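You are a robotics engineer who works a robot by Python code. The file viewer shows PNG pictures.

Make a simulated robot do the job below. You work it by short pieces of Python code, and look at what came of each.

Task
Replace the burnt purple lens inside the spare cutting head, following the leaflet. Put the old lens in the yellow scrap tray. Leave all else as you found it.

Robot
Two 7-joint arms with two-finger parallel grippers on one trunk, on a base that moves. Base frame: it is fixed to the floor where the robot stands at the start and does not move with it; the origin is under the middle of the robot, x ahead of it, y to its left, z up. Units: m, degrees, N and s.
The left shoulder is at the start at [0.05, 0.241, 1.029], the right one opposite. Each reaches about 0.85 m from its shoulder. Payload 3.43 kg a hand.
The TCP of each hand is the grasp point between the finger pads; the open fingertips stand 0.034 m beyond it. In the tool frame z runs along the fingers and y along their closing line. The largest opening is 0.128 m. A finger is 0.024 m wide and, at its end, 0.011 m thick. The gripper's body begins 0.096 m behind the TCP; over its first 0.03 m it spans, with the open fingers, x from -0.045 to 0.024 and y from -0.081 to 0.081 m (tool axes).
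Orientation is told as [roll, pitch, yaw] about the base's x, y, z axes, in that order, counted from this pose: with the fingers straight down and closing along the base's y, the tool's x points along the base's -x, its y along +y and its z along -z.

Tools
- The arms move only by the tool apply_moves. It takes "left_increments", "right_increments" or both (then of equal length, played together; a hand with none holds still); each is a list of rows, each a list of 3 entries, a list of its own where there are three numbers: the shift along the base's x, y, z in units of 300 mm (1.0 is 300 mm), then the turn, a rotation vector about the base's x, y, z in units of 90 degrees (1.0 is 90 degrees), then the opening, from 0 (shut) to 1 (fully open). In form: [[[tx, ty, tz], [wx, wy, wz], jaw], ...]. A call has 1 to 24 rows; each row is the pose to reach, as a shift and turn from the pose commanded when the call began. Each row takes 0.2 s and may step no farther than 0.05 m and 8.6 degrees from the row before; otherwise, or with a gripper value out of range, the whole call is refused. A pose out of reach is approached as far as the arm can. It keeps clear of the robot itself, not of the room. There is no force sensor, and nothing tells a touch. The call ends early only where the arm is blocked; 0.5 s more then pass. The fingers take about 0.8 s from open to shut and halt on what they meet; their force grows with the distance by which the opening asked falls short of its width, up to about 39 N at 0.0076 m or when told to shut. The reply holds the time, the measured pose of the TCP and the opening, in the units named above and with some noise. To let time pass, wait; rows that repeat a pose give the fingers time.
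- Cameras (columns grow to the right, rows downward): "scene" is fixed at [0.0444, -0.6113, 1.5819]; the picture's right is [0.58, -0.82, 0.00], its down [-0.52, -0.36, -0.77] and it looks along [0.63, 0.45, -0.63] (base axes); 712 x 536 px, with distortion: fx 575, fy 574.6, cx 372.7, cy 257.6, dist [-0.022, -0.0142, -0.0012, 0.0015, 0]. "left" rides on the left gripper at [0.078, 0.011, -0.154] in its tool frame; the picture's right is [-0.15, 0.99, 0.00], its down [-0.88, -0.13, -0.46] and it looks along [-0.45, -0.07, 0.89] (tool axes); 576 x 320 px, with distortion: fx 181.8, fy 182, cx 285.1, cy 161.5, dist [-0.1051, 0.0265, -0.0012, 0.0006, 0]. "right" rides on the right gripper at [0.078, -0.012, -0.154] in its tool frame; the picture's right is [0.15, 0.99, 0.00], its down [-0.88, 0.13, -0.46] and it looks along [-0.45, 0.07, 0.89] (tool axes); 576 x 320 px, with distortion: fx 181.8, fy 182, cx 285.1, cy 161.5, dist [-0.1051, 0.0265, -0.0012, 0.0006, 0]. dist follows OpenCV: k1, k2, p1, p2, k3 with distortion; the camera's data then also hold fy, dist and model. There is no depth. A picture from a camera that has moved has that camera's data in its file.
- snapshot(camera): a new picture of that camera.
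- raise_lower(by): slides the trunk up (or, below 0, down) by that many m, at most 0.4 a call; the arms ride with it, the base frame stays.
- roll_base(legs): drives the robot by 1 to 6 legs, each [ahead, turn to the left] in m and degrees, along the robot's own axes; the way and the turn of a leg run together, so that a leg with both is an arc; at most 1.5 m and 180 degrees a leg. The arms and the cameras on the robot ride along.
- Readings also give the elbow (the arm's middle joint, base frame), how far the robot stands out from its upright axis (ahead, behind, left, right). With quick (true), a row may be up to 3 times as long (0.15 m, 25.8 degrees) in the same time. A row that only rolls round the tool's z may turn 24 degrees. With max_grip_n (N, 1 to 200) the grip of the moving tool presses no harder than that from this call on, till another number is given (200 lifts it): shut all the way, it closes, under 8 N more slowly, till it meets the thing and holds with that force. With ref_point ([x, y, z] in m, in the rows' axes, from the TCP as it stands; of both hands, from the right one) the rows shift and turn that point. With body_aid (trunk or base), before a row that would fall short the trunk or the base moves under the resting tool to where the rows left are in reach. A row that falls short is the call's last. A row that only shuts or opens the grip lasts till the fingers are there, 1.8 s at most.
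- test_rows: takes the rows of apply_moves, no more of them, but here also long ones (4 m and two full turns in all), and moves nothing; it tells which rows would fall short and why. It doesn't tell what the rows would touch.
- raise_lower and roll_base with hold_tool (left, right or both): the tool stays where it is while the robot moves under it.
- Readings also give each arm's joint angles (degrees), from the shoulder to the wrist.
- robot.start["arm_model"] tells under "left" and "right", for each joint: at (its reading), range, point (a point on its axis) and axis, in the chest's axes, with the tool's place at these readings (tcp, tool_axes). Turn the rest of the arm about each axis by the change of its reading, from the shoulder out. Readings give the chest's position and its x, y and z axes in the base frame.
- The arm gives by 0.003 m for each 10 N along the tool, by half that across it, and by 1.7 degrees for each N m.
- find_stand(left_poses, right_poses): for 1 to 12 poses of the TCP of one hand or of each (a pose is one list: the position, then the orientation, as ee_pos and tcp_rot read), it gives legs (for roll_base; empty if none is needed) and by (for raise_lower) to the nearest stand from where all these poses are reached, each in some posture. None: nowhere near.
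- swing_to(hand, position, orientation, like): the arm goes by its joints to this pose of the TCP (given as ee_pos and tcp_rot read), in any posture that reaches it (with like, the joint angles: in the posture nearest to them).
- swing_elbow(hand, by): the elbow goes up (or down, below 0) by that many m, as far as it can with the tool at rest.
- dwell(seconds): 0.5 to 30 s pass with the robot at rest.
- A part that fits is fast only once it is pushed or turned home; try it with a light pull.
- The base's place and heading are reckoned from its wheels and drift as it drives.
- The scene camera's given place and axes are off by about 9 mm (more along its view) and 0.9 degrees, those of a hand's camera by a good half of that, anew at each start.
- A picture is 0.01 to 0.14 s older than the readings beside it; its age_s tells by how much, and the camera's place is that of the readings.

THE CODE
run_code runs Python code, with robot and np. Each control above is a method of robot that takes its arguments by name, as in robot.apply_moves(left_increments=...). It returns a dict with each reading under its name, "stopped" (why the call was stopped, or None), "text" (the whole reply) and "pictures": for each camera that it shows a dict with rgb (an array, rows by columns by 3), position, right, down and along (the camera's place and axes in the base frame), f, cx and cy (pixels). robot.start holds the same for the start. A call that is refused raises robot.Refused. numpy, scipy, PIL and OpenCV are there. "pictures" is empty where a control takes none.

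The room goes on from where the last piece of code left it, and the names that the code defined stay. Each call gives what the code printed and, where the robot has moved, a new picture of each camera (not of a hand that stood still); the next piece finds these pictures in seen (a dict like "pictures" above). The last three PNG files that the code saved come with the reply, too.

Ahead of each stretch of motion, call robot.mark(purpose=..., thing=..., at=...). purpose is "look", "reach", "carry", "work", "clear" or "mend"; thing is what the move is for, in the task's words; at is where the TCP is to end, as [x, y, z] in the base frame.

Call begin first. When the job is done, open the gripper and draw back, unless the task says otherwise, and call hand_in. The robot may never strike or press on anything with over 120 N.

Request:
begin()

```text
The code runs in /workdir/runs/start0.
t: 0.0
left_ee_pos: [0.2953, 0.0764, 1.0042]
left_tcp_rot: [-0.1, 0.0, 0.1]
left_opening: 0.1281
left_joint angles: [117.4, 27.4, -75.4, 114.3, -55.7, 102.8, -85.8]
left_elbow: [0.3024, 0.3663, 1.1647]
right_ee_pos: [0.3389, -0.157, 1.0003]
right_tcp_rot: [0.1, 0.0, -0.1]
right_opening: 0.128
right_joint angles: [104.3, 39.0, -64.6, 114.5, -63.4, 115.2, -96.0]
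right_elbow: [0.2924, -0.4218, 1.0995]
trunk travel left (down, up): [-0.2, 0.201]
robot x, y, heading: [0.0012, -0.0008, -0.1]
stands out: [0.383, 0.28, 0.429, 0.491]
chest position: [-0.0013, 0.0004, 1.0281]
chest axes: [[1.0, 0.0, 0.0], [0.0, 1.0, 0.0], [0.0, 0.0, 1.0]]
at 0 s; pictures: scene, right, left
```

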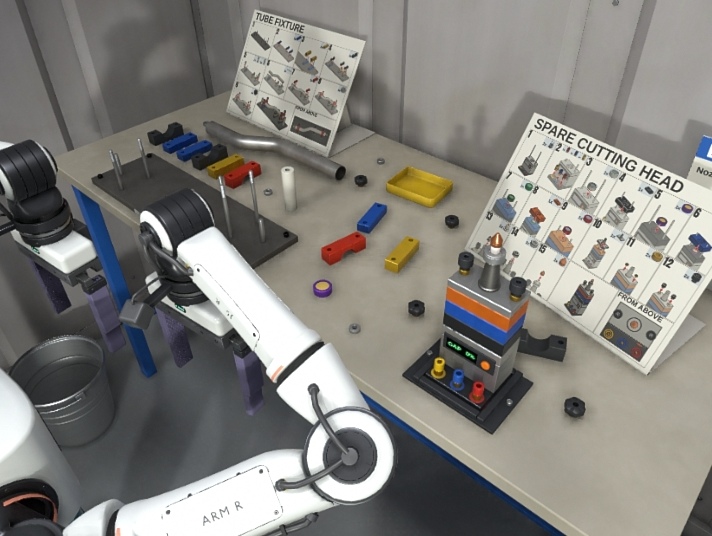

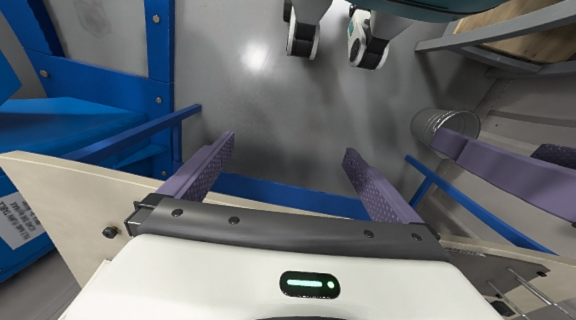

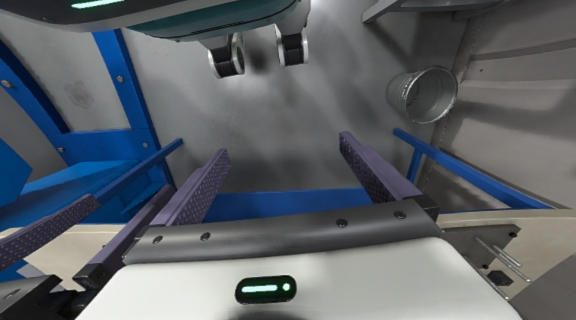

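```python
from PIL import Image
import cv2
print(robot.start.keys())
for k,v in robot.start['pictures'].items():
    print(k,{a:(b if a!='rgb' else b.shape) for a,b in v.items()})
print(robot.start['arm_model'])
s=robot.start['pictures']['scene']['rgb']
def crop(img,x0,y0,x1,y1,sc,name):
    im=Image.fromarray(img[y0:y1,x0:x1]).resize(((x1-x0)*sc,(y1-y0)*sc),Image.LANCZOS)
    im.save(name)
crop(s,460,105,712,380,5,'a.png')
crop(s,390,220,600,445,5,'b.png')
crop(s,290,150,480,350,5,'c.png')
```

```text
dict_keys(['stopped', 'text', 't', 'left_ee_pos', 'left_tcp_rot', 'left_opening', 'left_joint angles', 'left_elbow', 'right_ee_pos', 'right_tcp_rot', 'right_opening', 'right_joint angles', 'right_elbow', 'trunk travel left (down, up)', 'robot x, y, heading', 'stands out', 'chest position', 'chest axes', 'pictures', 'arm_model'])
scene {'position': array([ 0.0444, -0.6113,  1.5819]), 'right': array([ 0.5758, -0.8176,  0.    ]), 'down': array([-0.518 , -0.3648, -0.7736]), 'along': array([ 0.6325,  0.4455, -0.6336]), 'f': 575.0, 'cx': 372.7, 'cy': 257.6, 'fy': 574.6, 'dist': array([-0.022 , -0.0142, -0.0012,  0.0015,  0.    ]), 'model': 'radial', 'age_s': 0.108, 'rgb': (536, 712, 3)}
right {'position': array([ 0.26  , -0.1706,  1.1539]), 'right': array([-0.1467,  0.9891,  0.0011]), 'down': array([0.8798, 0.1301, 0.4572]), 'along': array([ 0.4522,  0.068 , -0.8893]), 'f': 181.8, 'cx': 285.1, 'cy': 161.5, 'fy': 182.0, 'dist': array([-0.1051,  0.0265, -0.0012,  0.0006,  0.    ]), 'model': 'radial', 'age_s': 0.039, 'rgb': (320, 576, 3)}
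left {'position': array([0.2177, 0.0875, 1.1584]), 'right': array([ 0.1445,  0.9895, -0.0021]), 'down': array([ 0.8807, -0.1277,  0.4563]), 'along': array([ 0.4512, -0.0677, -0.8898]), 'f': 181.8, 'cx': 285.1, 'cy': 161.5, 'fy': 182.0, 'dist': array([-0.1051,  0.0265, -0.0012,  0.0006,  0.    ]), 'model': 'radial', 'age_s': 0.035, 'rgb': (320, 576, 3)}
{'left': {'at': [117.42, 27.43, -75.37, 114.33, -55.75, 102.81, -85.78], 'range': [[-66.0, 170.0], [-23.0, 147.0], [-147.0, 147.0], [2.0, 144.0], [-164.0, 164.0], [-115.0, 115.0], [-172.0, 172.0]], 'point': [[0.05, 0.1768, 0.0], [0.05, 0.2412, 0.0], [0.1233, 0.284, 0.038], [0.2998, 0.3668, 0.1353], [0.3098, 0.2747, 0.1677], [0.2955, 0.0764, 0.2131], [0.2955, 0.0763, 0.1581]], 'axis': [[0.0, -1.0, 0.0], [-0.4604, 0.0, 0.8877], [-0.7879, -0.4606, -0.4087], [0.5488, -0.2241, -0.8054], [0.07, 0.9723, -0.2229], [0.9974, -0.0716, 0.0007], [-0.0007, 0.0012, 1.0]], 'slides': [False, False, False, False, False, False, False], 'tcp': [0.2957, 0.0761, -0.0229], 'tool_axes': [[-1.0, -0.0019, -0.0007], [-0.0019, 1.0, -0.0012], [0.0007, -0.0012, -1.0]]}, 'right': {'at': [104.31, 39.03, -64.59, 114.45, -63.4, 115.16, -95.98], 'range': [[-66.0, 170.0], [-23.0, 147.0], [-147.0, 147.0], [2.0, 144.0], [-164.0, 164.0], [-115.0, 115.0], [-172.0, 172.0]], 'point': [[0.05, -0.1767, 0.0], [0.05, -0.2411, 0.0], [0.12, -0.2997, 0.0179], [0.2922, -0.4224, 0.0707], [0.3186, -0.3417, 0.1198], [0.3377, -0.1582, 0.2069], [0.3377, -0.1581, 0.1519]], 'axis': [[0.0, -1.0, 0.0], [0.2472, 0.0, -0.969], [0.7527, -0.6298, 0.192], [-0.4852, -0.3333, 0.8084], [0.0936, 0.8994, 0.427], [-0.9946, 0.1036, -0.0002], [0.0004, 0.0019, -1.0]], 'slides': [False, False, False, False, False, False, False], 'tcp': [0.3378, -0.1577, -0.0291], 'tool_axes': [[-1.0, -0.0006, -0.0004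], [-0.0006, 1.0, 0.0019], [0.0004, 0.0019, -1.0]]}}
at 0 s; pictures: a.png, b.png, c.png
```

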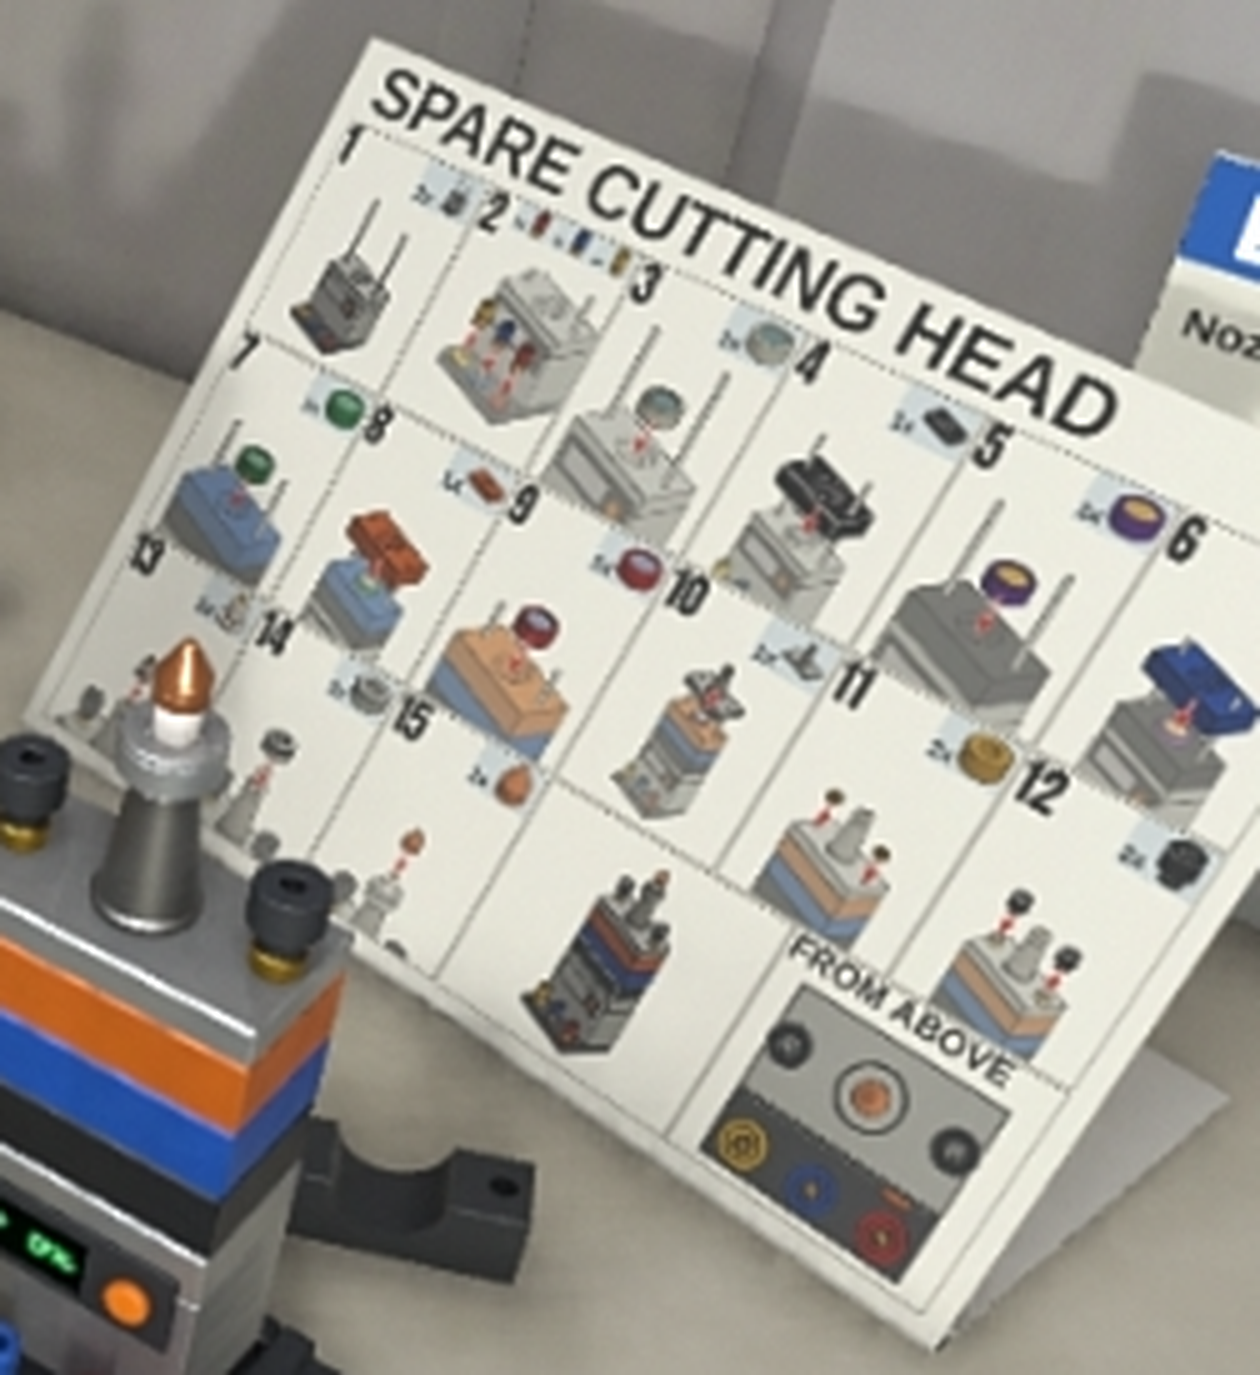

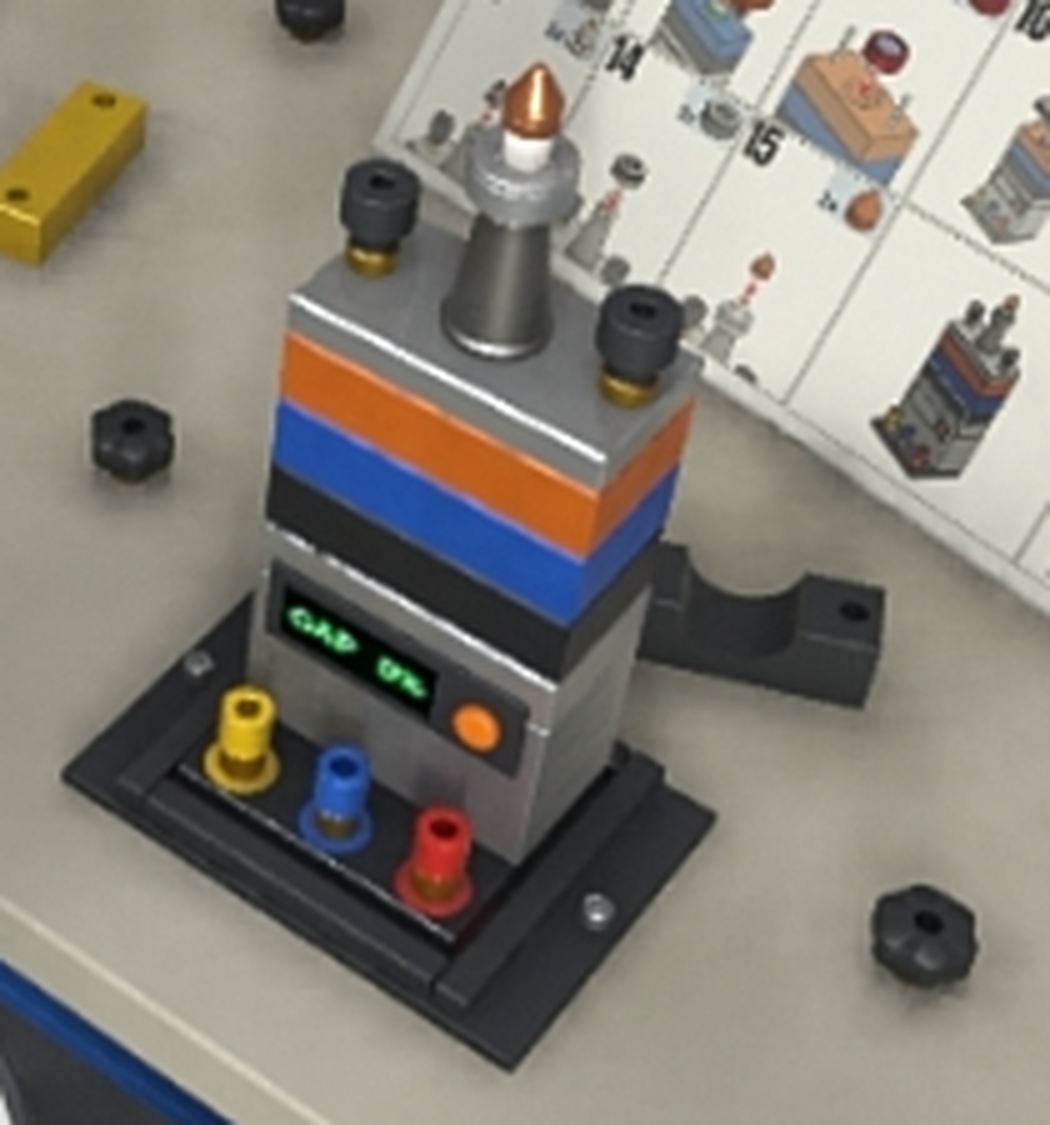

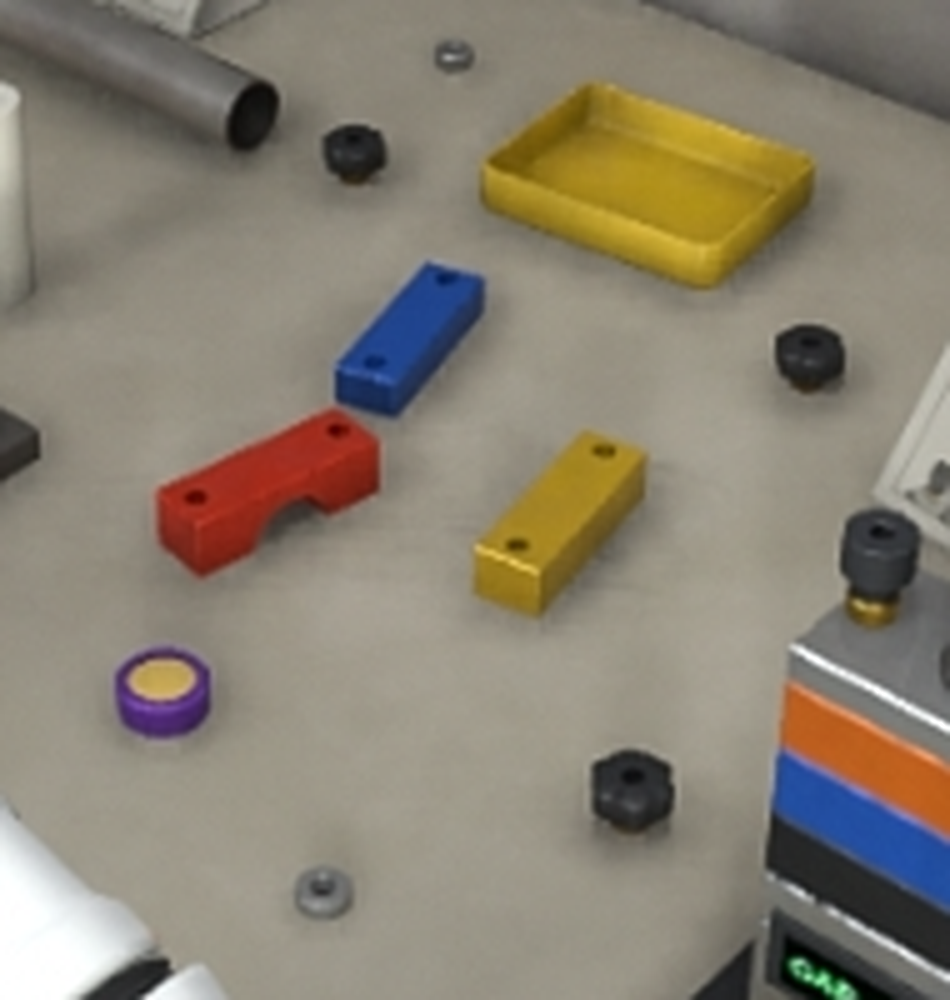

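```python
def snapavg(cam,n=8):
    acc=None;P=None
    for i in range(n):
        r=robot.snapshot(camera=cam)
        p=r['pictures'][cam]
        acc=p['rgb'].astype(float) if acc is None else acc+p['rgb']
        P=p
    P=dict(P);P['rgb']=np.clip(acc/n+.5,0,255).astype(np.uint8);P['rgbf']=acc/n
    return P
S0=snapavg('scene',16)
# rectify leaflet
src=np.float32([[535,112.5],[740,205],[647.5,374.5],[464.5,248.5]])
dst=np.float32([[0,0],[1500,0],[1500,1100],[0,1100]])
H=cv2.getPerspectiveTransform(src,dst)
im=cv2.warpPerspective(S0['rgb'],H,(1500,1100),flags=cv2.INTER_LANCZOS4)
bl=cv2.GaussianBlur(im,(0,0),5)
Image.fromarray(cv2.addWeighted(im,1.8,bl,-0.8,0)).save('a.png')
crop(S0['rgb'],435,225,545,335,10,'b.png')
crop(S0['rgb'],0,0,712,536,2,'c.png')
```

```text
at 0 s; pictures: a.png, b.png, c.png
```

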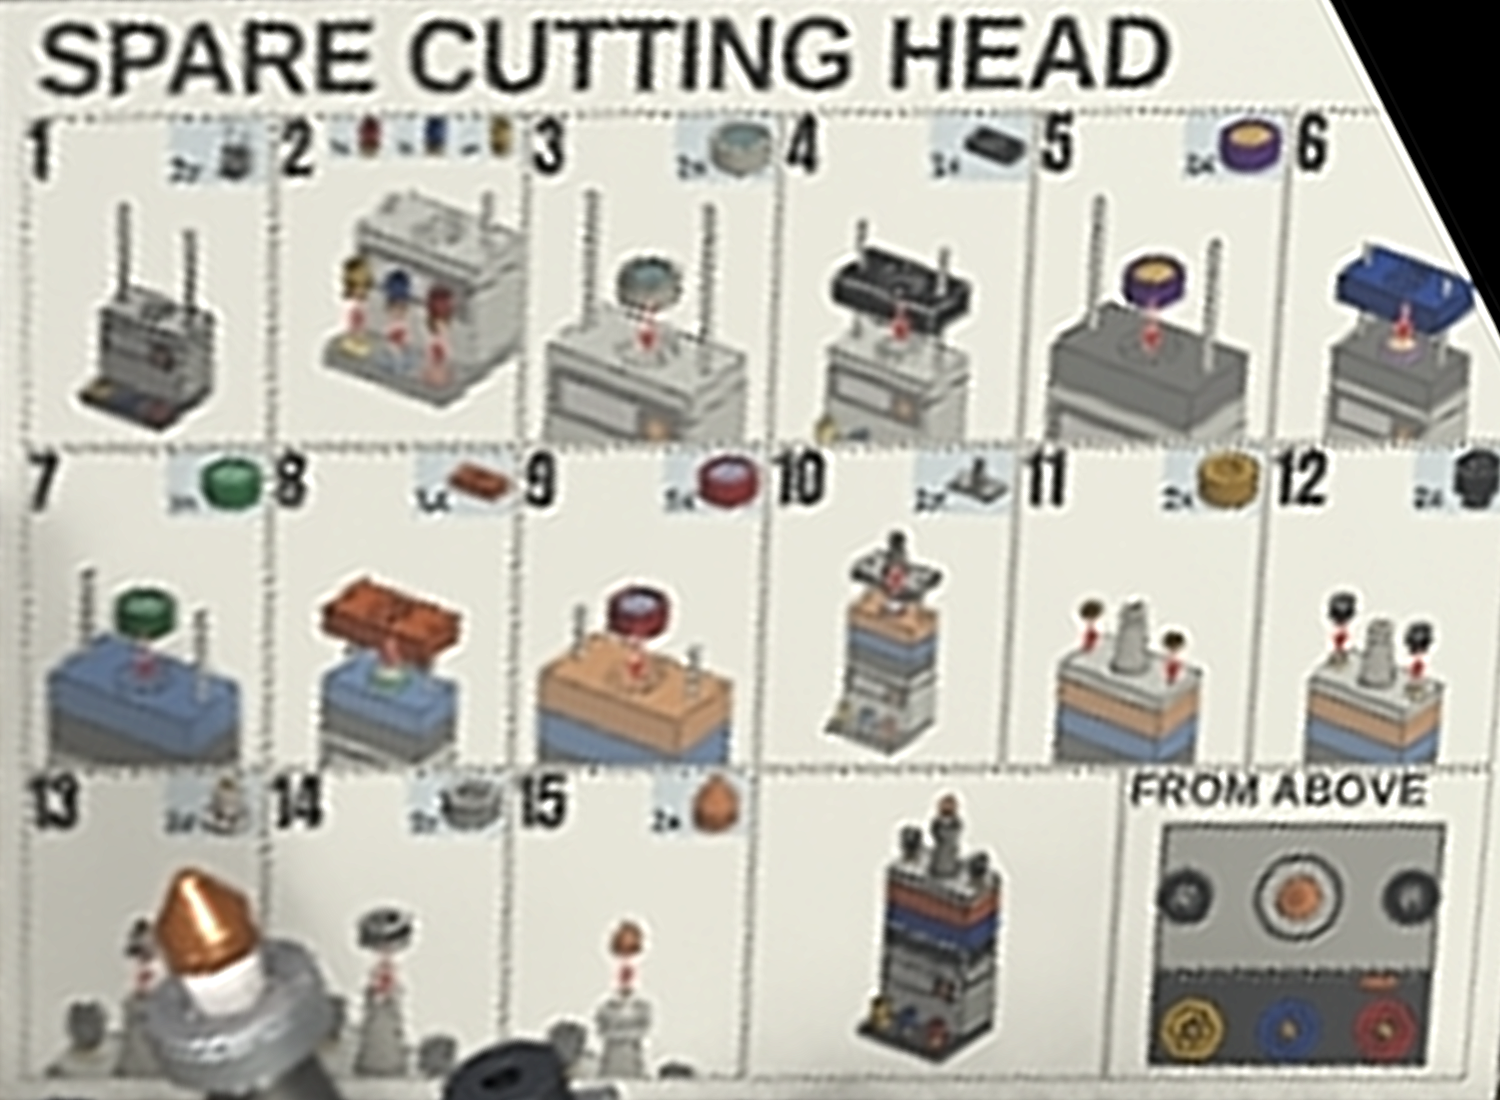

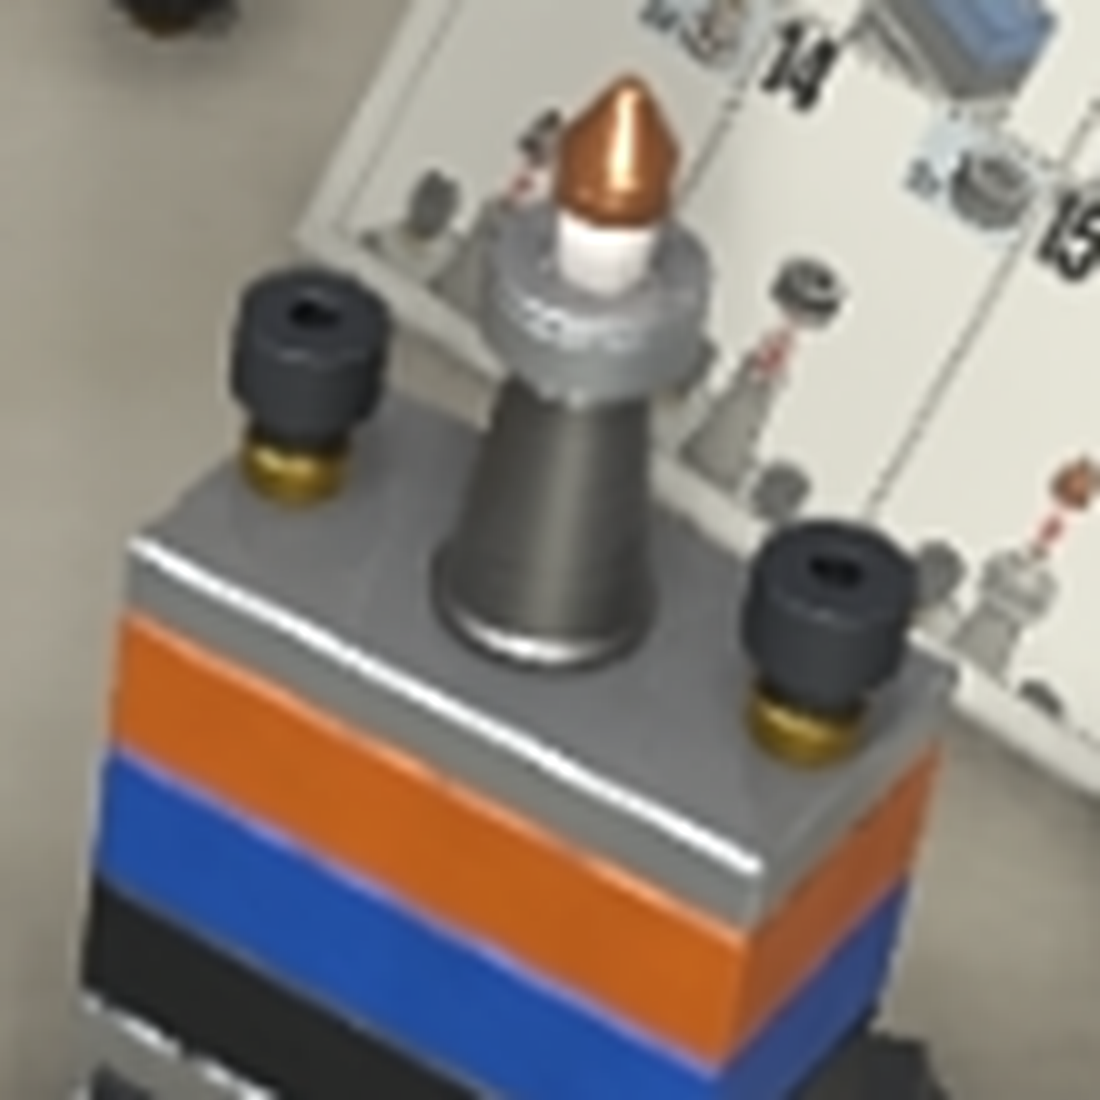

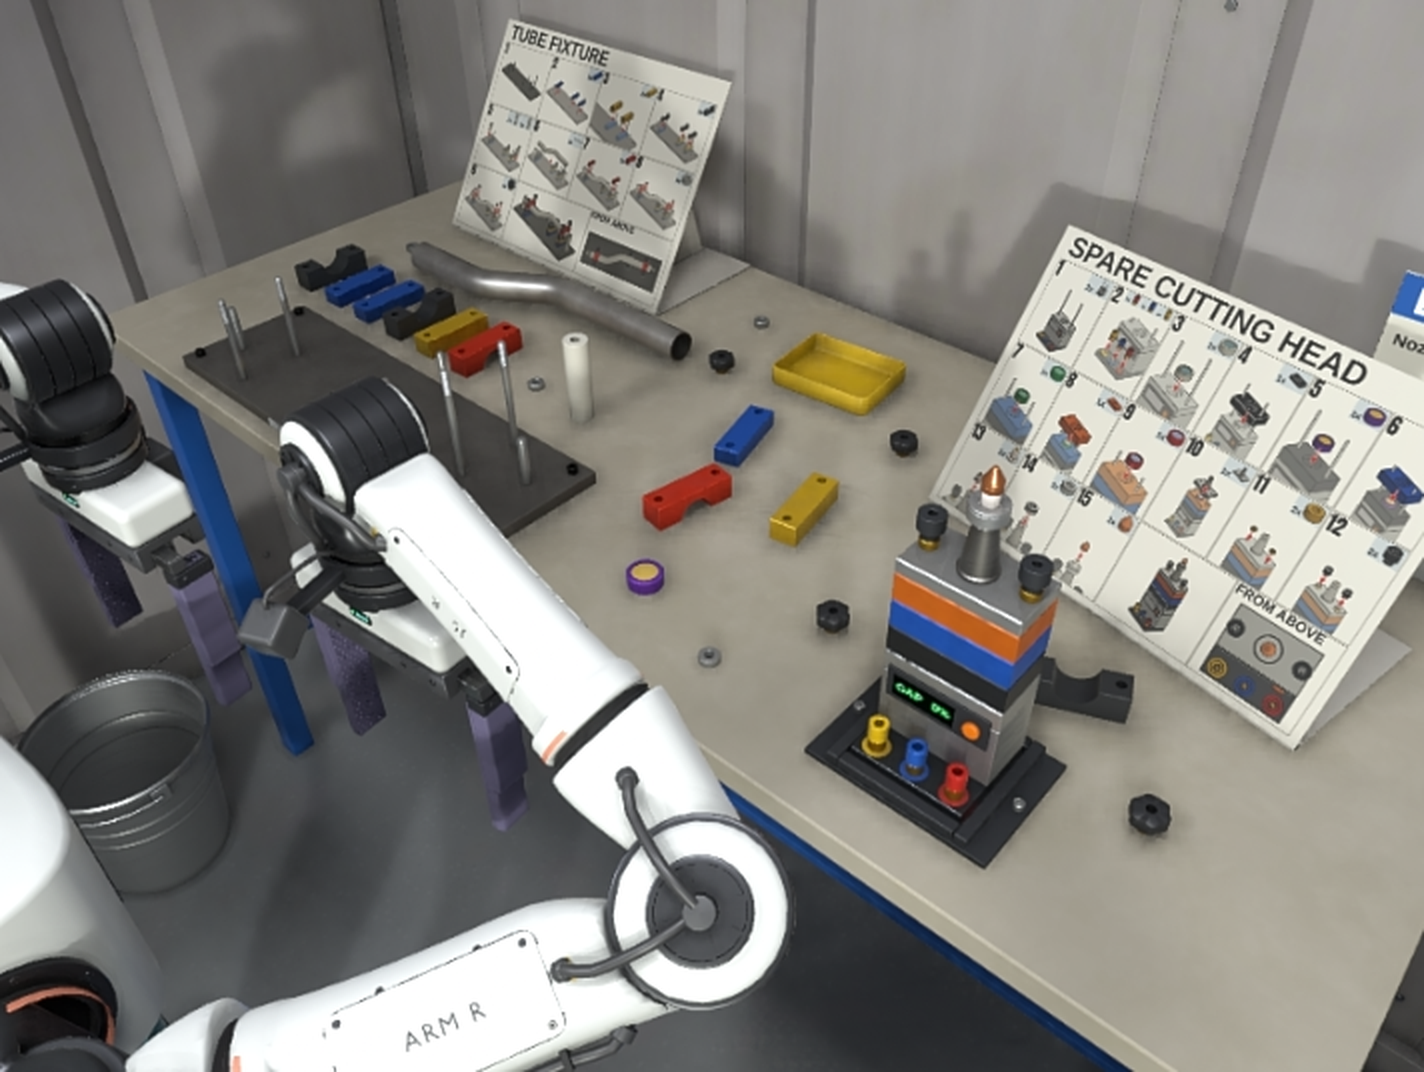

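```python
def KD(P):
    K=np.array([[P['f'],0,P['cx']],[0,P.get('fy',P['f']),P['cy']],[0,0,1.]])
    return K,np.array(P['dist'],float)
def Rc(P): return np.array([P['right'],P['down'],P['along']],float).T
def ray(P,u,v):
    K,D=KD(P)
    n=cv2.undistortPointsIter(np.array([[[u,v]]],float),K,D,None,None,(cv2.TERM_CRITERIA_COUNT|cv2.TERM_CRITERIA_EPS,100,1e-10))[0,0]
    d=Rc(P)@np.array([n[0],n[1],1.]);return np.array(P['position'],float),d/np.linalg.norm(d)
def proj(P,X):
    X=np.atleast_2d(np.array(X,float));K,D=KD(P)
    Xc=(X-P['position'])@Rc(P)
    return cv2.projectPoints(Xc,np.zeros(3),np.zeros(3),K,D)[0][:,0]
def onz(P,u,v,z):
    o,d=ray(P,u,v);return o+d*(z-o[2])/d[2]
def tri(*obs):
    A=np.zeros((3,3));b=np.zeros(3);rs=[]
    for P,u,v in obs:
        o,d=ray(P,u,v);M=np.eye(3)-np.outer(d,d);A+=M;b+=M@o;rs.append((o,M))
    X=np.linalg.solve(A,b)
    return X,[float(np.linalg.norm(M@(X-o))) for o,M in rs]
np.set_printoptions(precision=4,suppress=True)
R0=snapavg('right',8);L0=snapavg('left',8)
crop(R0['rgb'],0,130,200,320,5,'a.png')
crop(R0['rgb'],420,220,576,320,6,'b.png')
crop(L0['rgb'],420,190,576,320,6,'c.png')
print(tri((S0,574.5,407),(R0,110,232)))
```

```text
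(array([ 0.6578, -0.5546,  0.8634]), [0.009403322988393427, 0.009403322988393494])
at 0 s; pictures: a.png, b.png, c.png
```

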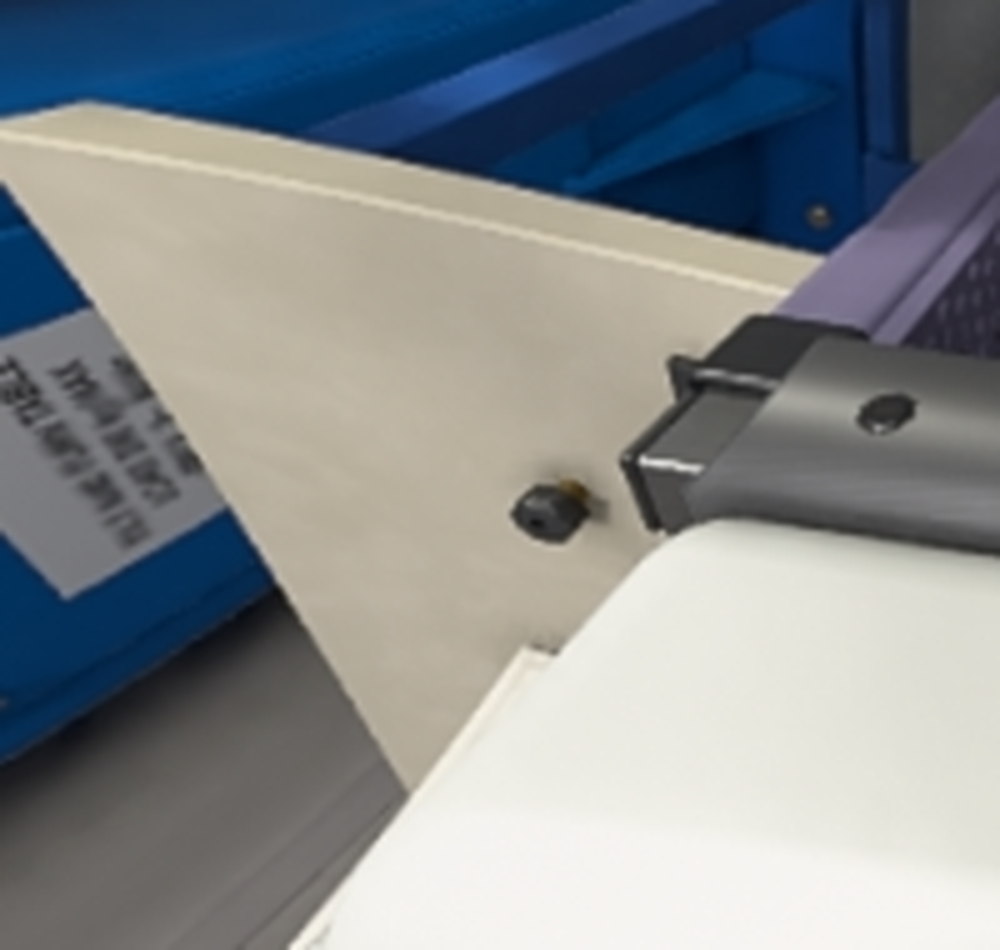

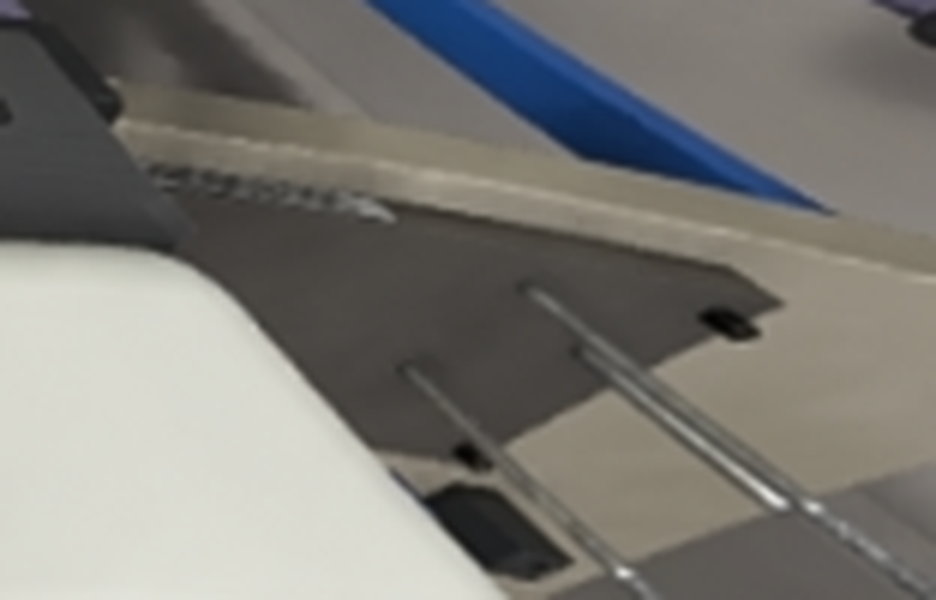

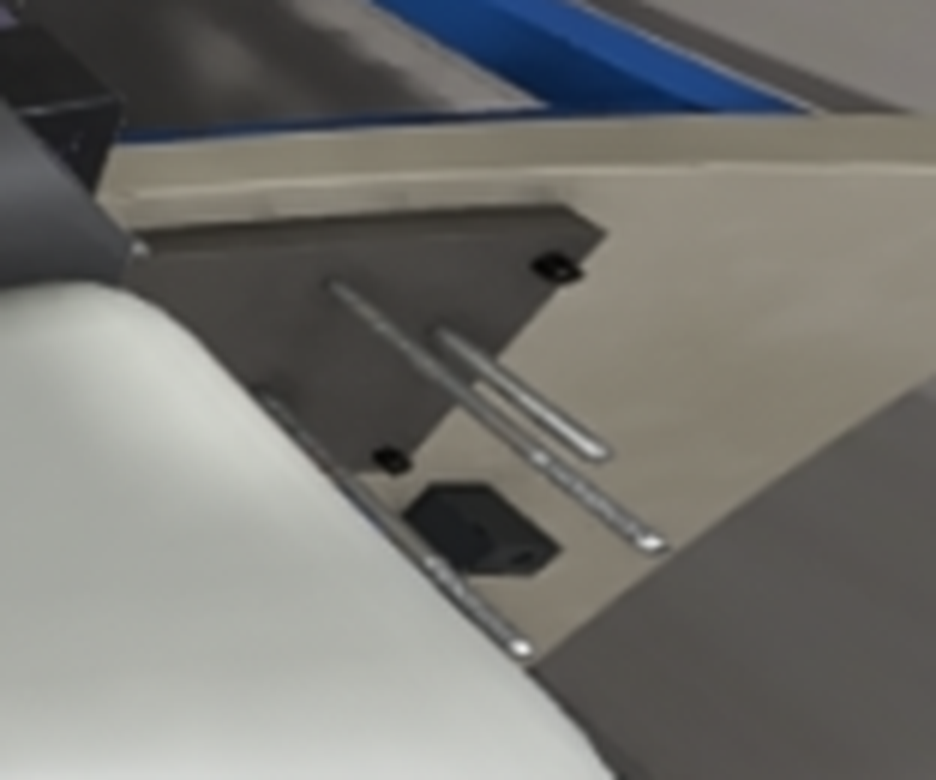

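```python
print(tri((S0,100.3,176.3),(R0,420+730/6,220+324/6),(L0,420+557/6,190+268/6)))
print(tri((S0,149.5,155.5),(R0,420+472/6,220+456/6),(L0,420+392/6,190+460/6)))
print(tri((S0,111.3,150.3),(L0,420+655/6,190+543/6)))
print(tri((S0,139.5,139),(L0,420+522/6,190+650/6)))
zt=0.84
for n,(u,v) in dict(newlens=(322.5,290),washer=(354.5,329),knobA=(416,312),knobB=(574,412),tray=(419,190),baseFL=(402.5,376),baseFR=(492,434),baseBR=(533,384),leafL=(464.5,250),leafR=(647,375),yel=(402,258),red=(344,252),saddle=(563,360),edge1=(355,378),edge2=(575,533),edgeR=(686,535),edgeR2=(712,475)).items():
    print(n,onz(S0,u,v,zt))
```

```text
(array([0.608 , 0.5482, 0.9038]), [0.005046654645335729, 0.005426960594564763, 0.00387726239459663])
(array([0.7382, 0.5438, 0.8999]), [0.006708600083309839, 0.005628779388499765, 0.004562746769116246])
(array([0.6174, 0.4845, 0.9831]), [0.0030199827297752763, 0.003019982729775591])
(array([0.6865, 0.479 , 0.9824]), [0.0034415087676436837, 0.0034415087676437136])
newlens [ 0.6501 -0.0676  0.84  ]
washer [ 0.6033 -0.1782  0.84  ]
knobA [ 0.7022 -0.2446  0.84  ]
knobB [ 0.6562 -0.5588  0.84  ]
tray [ 1.0559 -0.0335  0.84  ]
baseFL [ 0.5639 -0.3047  0.84  ]
baseFR [ 0.5486 -0.4726  0.84  ]
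baseBR [ 0.6707 -0.4853  0.84  ]
leafL [ 0.9147 -0.2307  0.84  ]
leafR [ 0.7948 -0.6316  0.84  ]
yel [ 0.8183 -0.1391  0.84  ]
red [ 0.7658 -0.0308  0.84  ]
saddle [ 0.7467 -0.5065  0.84  ]
edge1 [ 0.516  -0.2439  0.84  ]
edge2 [ 0.4754 -0.627   0.84  ]
edgeR [ 0.5541 -0.7472  0.84  ]
edgeR2 [ 0.6641 -0.7574  0.84  ]
at 0 s; pictures: none, as the robot has not moved
```

```python
print(tri((S0,647.5,374),(R0,527/5,130+648/5)))
print(tri((S0,574.8,404),(R0,537/5,130+523/5)))
for z in (0.84,0.86,0.88,0.9):
    print(z)
    print(' S',onz(S0,355,375,z),onz(S0,575,526,z),onz(S0,58,166,z))
    print(' R',onz(R0,20/5,130+133/5,z),onz(R0,760/5,130+292/5,z),onz(R0,420+200/6,220+135/6,z),onz(R0,420+900/6,220+272/6,z))
    print(' L',onz(L0,420+200/6,190+195/6,z),onz(L0,420+900/6,190+165/6,z))
crop(S0['rgb'],330,350,712,536,4,'a.png')
crop(S0['rgb'],40,120,240,260,6,'b.png')
```

```text
(array([ 0.8009, -0.6274,  0.8516]), [0.011509406532760962, 0.011509406532760943])
(array([ 0.6566, -0.5535,  0.8719]), [0.009721544400868002, 0.009721544400868152])
0.84
 S [ 0.5209 -0.2402  0.84  ] [ 0.4843 -0.6237  0.84  ] [0.6228 0.7821 0.84  ]
 R [ 0.4957 -0.7302  0.84  ] [ 0.5304 -0.4314  0.84  ] [0.6078 0.3677 0.84  ] [0.6467 0.7635 0.84  ]
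 L [0.623  0.4773 0.84  ] [0.6451 0.7618 0.84  ]
0.86
 S [ 0.5081 -0.2502  0.86  ] [ 0.4725 -0.6233  0.86  ] [0.6072 0.7445 0.86  ]
 R [ 0.4807 -0.6945  0.86  ] [ 0.5132 -0.4148  0.86  ] [0.5856 0.3334 0.86  ] [0.6221 0.7039 0.86  ]
 L [0.5976 0.4528 0.86  ] [0.6183 0.7194 0.86  ]
0.88
 S [ 0.4952 -0.2602  0.88  ] [ 0.4606 -0.623   0.88  ] [0.5916 0.707  0.88  ]
 R [ 0.4657 -0.6589  0.88  ] [ 0.4959 -0.3982  0.88  ] [0.5635 0.2991 0.88  ] [0.5975 0.6444 0.88  ]
 L [0.5721 0.4283 0.88  ] [0.5914 0.6771 0.88  ]
0.9
 S [ 0.4824 -0.2702  0.9   ] [ 0.4487 -0.6227  0.9   ] [0.576  0.6694 0.9   ]
 R [ 0.4506 -0.6232  0.9   ] [ 0.4787 -0.3815  0.9   ] [0.5413 0.2648 0.9   ] [0.5728 0.5849 0.9   ]
 L [0.5467 0.4038 0.9   ] [0.5646 0.6347 0.9   ]
at 0 s; pictures: a.png, b.png
```

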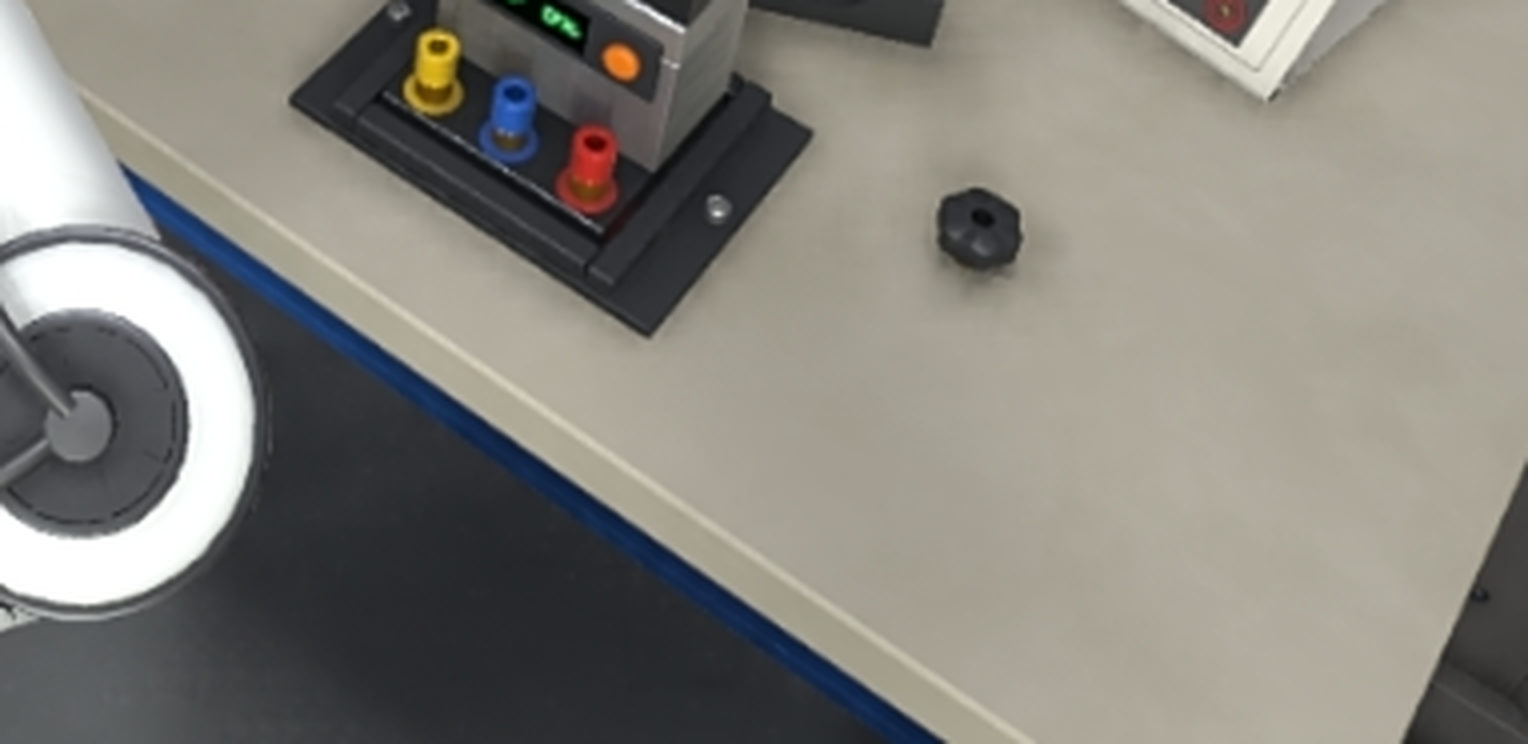

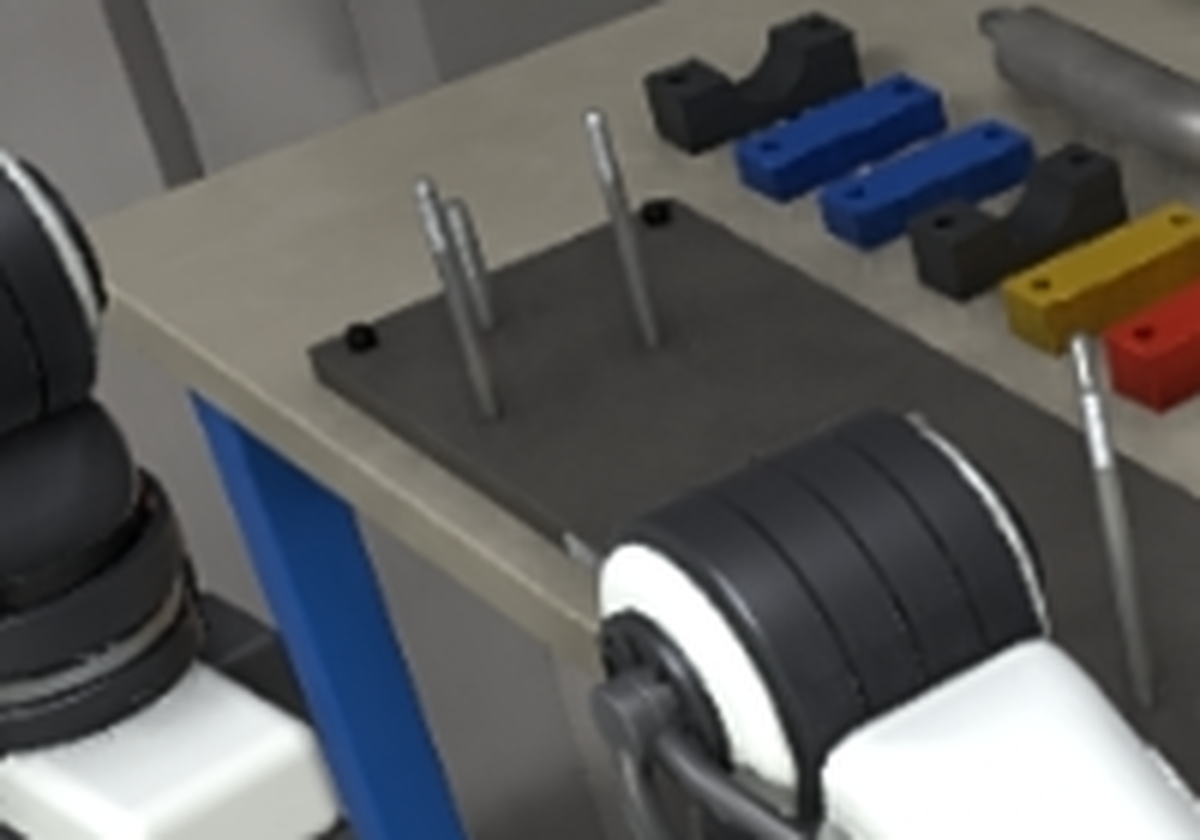

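```python
zt=0.87
def B(x,y): return 390+x/5-0.5,220+y/5-0.5
def Bb(x,y): return 435+x/10-0.5,225+y/10-0.5
def hgt(P,u,v,xy):
    o,d=ray(P,u,v);t=(np.array(xy)[:2]-o[:2])@d[:2]/(d[:2]@d[:2]);return o+t*d
for n,(u,v) in dict(newlens=(322.5,291),washer=(354.5,329),knobA=(416,314),knobB=(574,414),tray=(419,190),baseFL=(402.5,376),baseFR=(492,434),baseBR=(533,384),leafL=(464.5,250),leafR=(647,375),yel=(402,258),red=(344,252),saddle=(563,360),edgeR=(681,535),edgeR2=(712,465)).items():
    print(n,onz(S0,u,v,zt))
c=onz(S0,*B(520,866),zt+0.012);print('body FR bottom',c)
for n,p in dict(bodytop=B(556,686),blacktop=B(570,625),bluetop=B(585,560),orangetop=B(598,492),top=B(604,462)).items():
    print(n,hgt(S0,*p,c))
ztop=hgt(S0,*B(604,462),c)[2]
for n,p in dict(FL=Bb(130,540),FR=Bb(762,868),BR=Bb(958,668),wL=Bb(295,470),wR=Bb(805,728),cone=Bb(545,590)).items():
    print(n,onz(S0,*p,ztop))
wl=onz(S0,*Bb(295,470),ztop);wr=onz(S0,*Bb(805,728),ztop);cn=onz(S0,*Bb(545,590),ztop)
print(hgt(S0,*Bb(313,313),wl),hgt(S0,*Bb(836,570),wr),hgt(S0,*Bb(630,75),cn),hgt(S0,*Bb(600,262),cn))
print('dist',np.linalg.norm(wl-S0['position'])/575*15.7,np.linalg.norm(wr-S0['position'])/575*17.2, np.linalg.norm(onz(S0,322.5,289,zt+.007)-S0['position'])/575*19)
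```

```text
newlens [ 0.6235 -0.0913  0.87  ]
washer [ 0.5807 -0.1957  0.87  ]
knobA [ 0.6714 -0.2621  0.87  ]
knobB [ 0.6281 -0.5621  0.87  ]
tray [ 1.015  -0.0569  0.87  ]
baseFL [ 0.5429 -0.3171  0.87  ]
baseFR [ 0.5282 -0.4782  0.87  ]
baseBR [ 0.6454 -0.4904  0.87  ]
leafL [ 0.8795 -0.2461  0.87  ]
leafR [ 0.7645 -0.6308  0.87  ]
yel [ 0.787  -0.1582  0.87  ]
red [ 0.7367 -0.0543  0.87  ]
saddle [ 0.7183 -0.5107  0.87  ]
edgeR [ 0.53   -0.7365  0.87  ]
edgeR2 [ 0.655  -0.7483  0.87  ]
body FR bottom [ 0.5861 -0.4505  0.882 ]
bodytop [ 0.5859 -0.4498  0.963 ]
blacktop [ 0.5859 -0.45    0.9884]
bluetop [ 0.586  -0.4503  1.0144]
orangetop [ 0.5859 -0.4499  1.0403]
top [ 0.5859 -0.4498  1.0513]
FL [ 0.5965 -0.35    1.0513]
FR [ 0.5872 -0.4497  1.0513]
BR [ 0.6382 -0.4552  1.0513]
wL [ 0.623  -0.3617  1.0513]
wR [ 0.6152 -0.4431  1.0513]
cone [ 0.6203 -0.4021  1.0513]
[ 0.6228 -0.3614  1.0799] [ 0.6151 -0.4428  1.0797] [ 0.6201 -0.4016  1.14  ] [ 0.6202 -0.4019  1.1093]
dist 0.02249194748308017 0.023847365834916236 0.034642983295399714
at 0 s; pictures: none, as the robot has not moved
```

```python
crop(R0['rgb'],200,0,576,130,4,'a.png')
crop(L0['rgb'],0,0,400,130,4,'b.png')
print(tri((R0,302,57),(L0,229,77)))
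print(tri((R0,366,68),(L0,293,64)))
for u,v in [(150,37),(200,41),(240,33),(280,20),(296,5)]:
    o,d=ray(L0,u,v);print('L',o,d,[ (o+d*(z-o[2])/d[2])[:2] for z in (0.9,0.7,0.5,0.3)])
for u,v in [(352,3),(400,16),(440,20),(480,12)]:
    o,d=ray(R0,u,v);print('R',o,d,[ (o+d*(z-o[2])/d[2])[:2] for z in (0.9,0.7,0.5,0.3)])
crop(S0['rgb'],0,230,300,536,4,'c.png')
```

```text
(array([ 0.2081, -0.1187,  0.4485]), [0.0009645386439144869, 0.0009645386439144932])
(array([0.2024, 0.1171, 0.4412]), [0.002016991814479231, 0.0020169918144792827])
L [0.2177 0.0875 1.1584] [-0.2185 -0.5224 -0.8242] [array([ 0.1492, -0.0763]), array([ 0.0962, -0.203 ]), array([ 0.0432, -0.3298]), array([-0.0099, -0.4565])]
L [0.2177 0.0875 1.1584] [-0.1833 -0.3573 -0.9158] [array([ 0.166 , -0.0133]), array([ 0.126 , -0.0913]), array([ 0.0859, -0.1693]), array([ 0.0459, -0.2473])]
L [0.2177 0.0875 1.1584] [-0.1908 -0.1823 -0.9645] [array([0.1666, 0.0387]), array([0.127 , 0.0009]), array([ 0.0874, -0.0369]), array([ 0.0479, -0.0747])]
L [0.2177 0.0875 1.1584] [-0.215   0.0059 -0.9766] [array([0.1608, 0.0891]), array([0.1168, 0.0903]), array([0.0727, 0.0915]), array([0.0287, 0.0927])]
L [0.2177 0.0875 1.1584] [-0.258   0.0831 -0.9626] [array([0.1484, 0.1098]), array([0.0948, 0.1271]), array([0.0412, 0.1443]), array([-0.0124,  0.1616])]
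R [ 0.26   -0.1706  1.1539] [-0.3049  0.2372 -0.9224] [array([ 0.1761, -0.1053]), array([ 0.11  , -0.0539]), array([ 0.0439, -0.0025]), array([-0.0223,  0.049 ])]
R [ 0.26   -0.1706  1.1539] [-0.2792  0.4262 -0.8605] [array([ 0.1776, -0.0448]), array([0.1127, 0.0542]), array([0.0478, 0.1533]), array([-0.017 ,  0.2524])]
R [ 0.26   -0.1706  1.1539] [-0.2729  0.5485 -0.7904] [array([0.1723, 0.0056]), array([0.1033, 0.1444]), array([0.0342, 0.2832]), array([-0.0348,  0.422 ])]
R [ 0.26   -0.1706  1.1539] [-0.2899  0.6254 -0.7245] [array([0.1584, 0.0486]), array([0.0784, 0.2212]), array([-0.0016,  0.3938]), array([-0.0816,  0.5665])]
at 0 s; pictures: a.png, b.png, c.png
```

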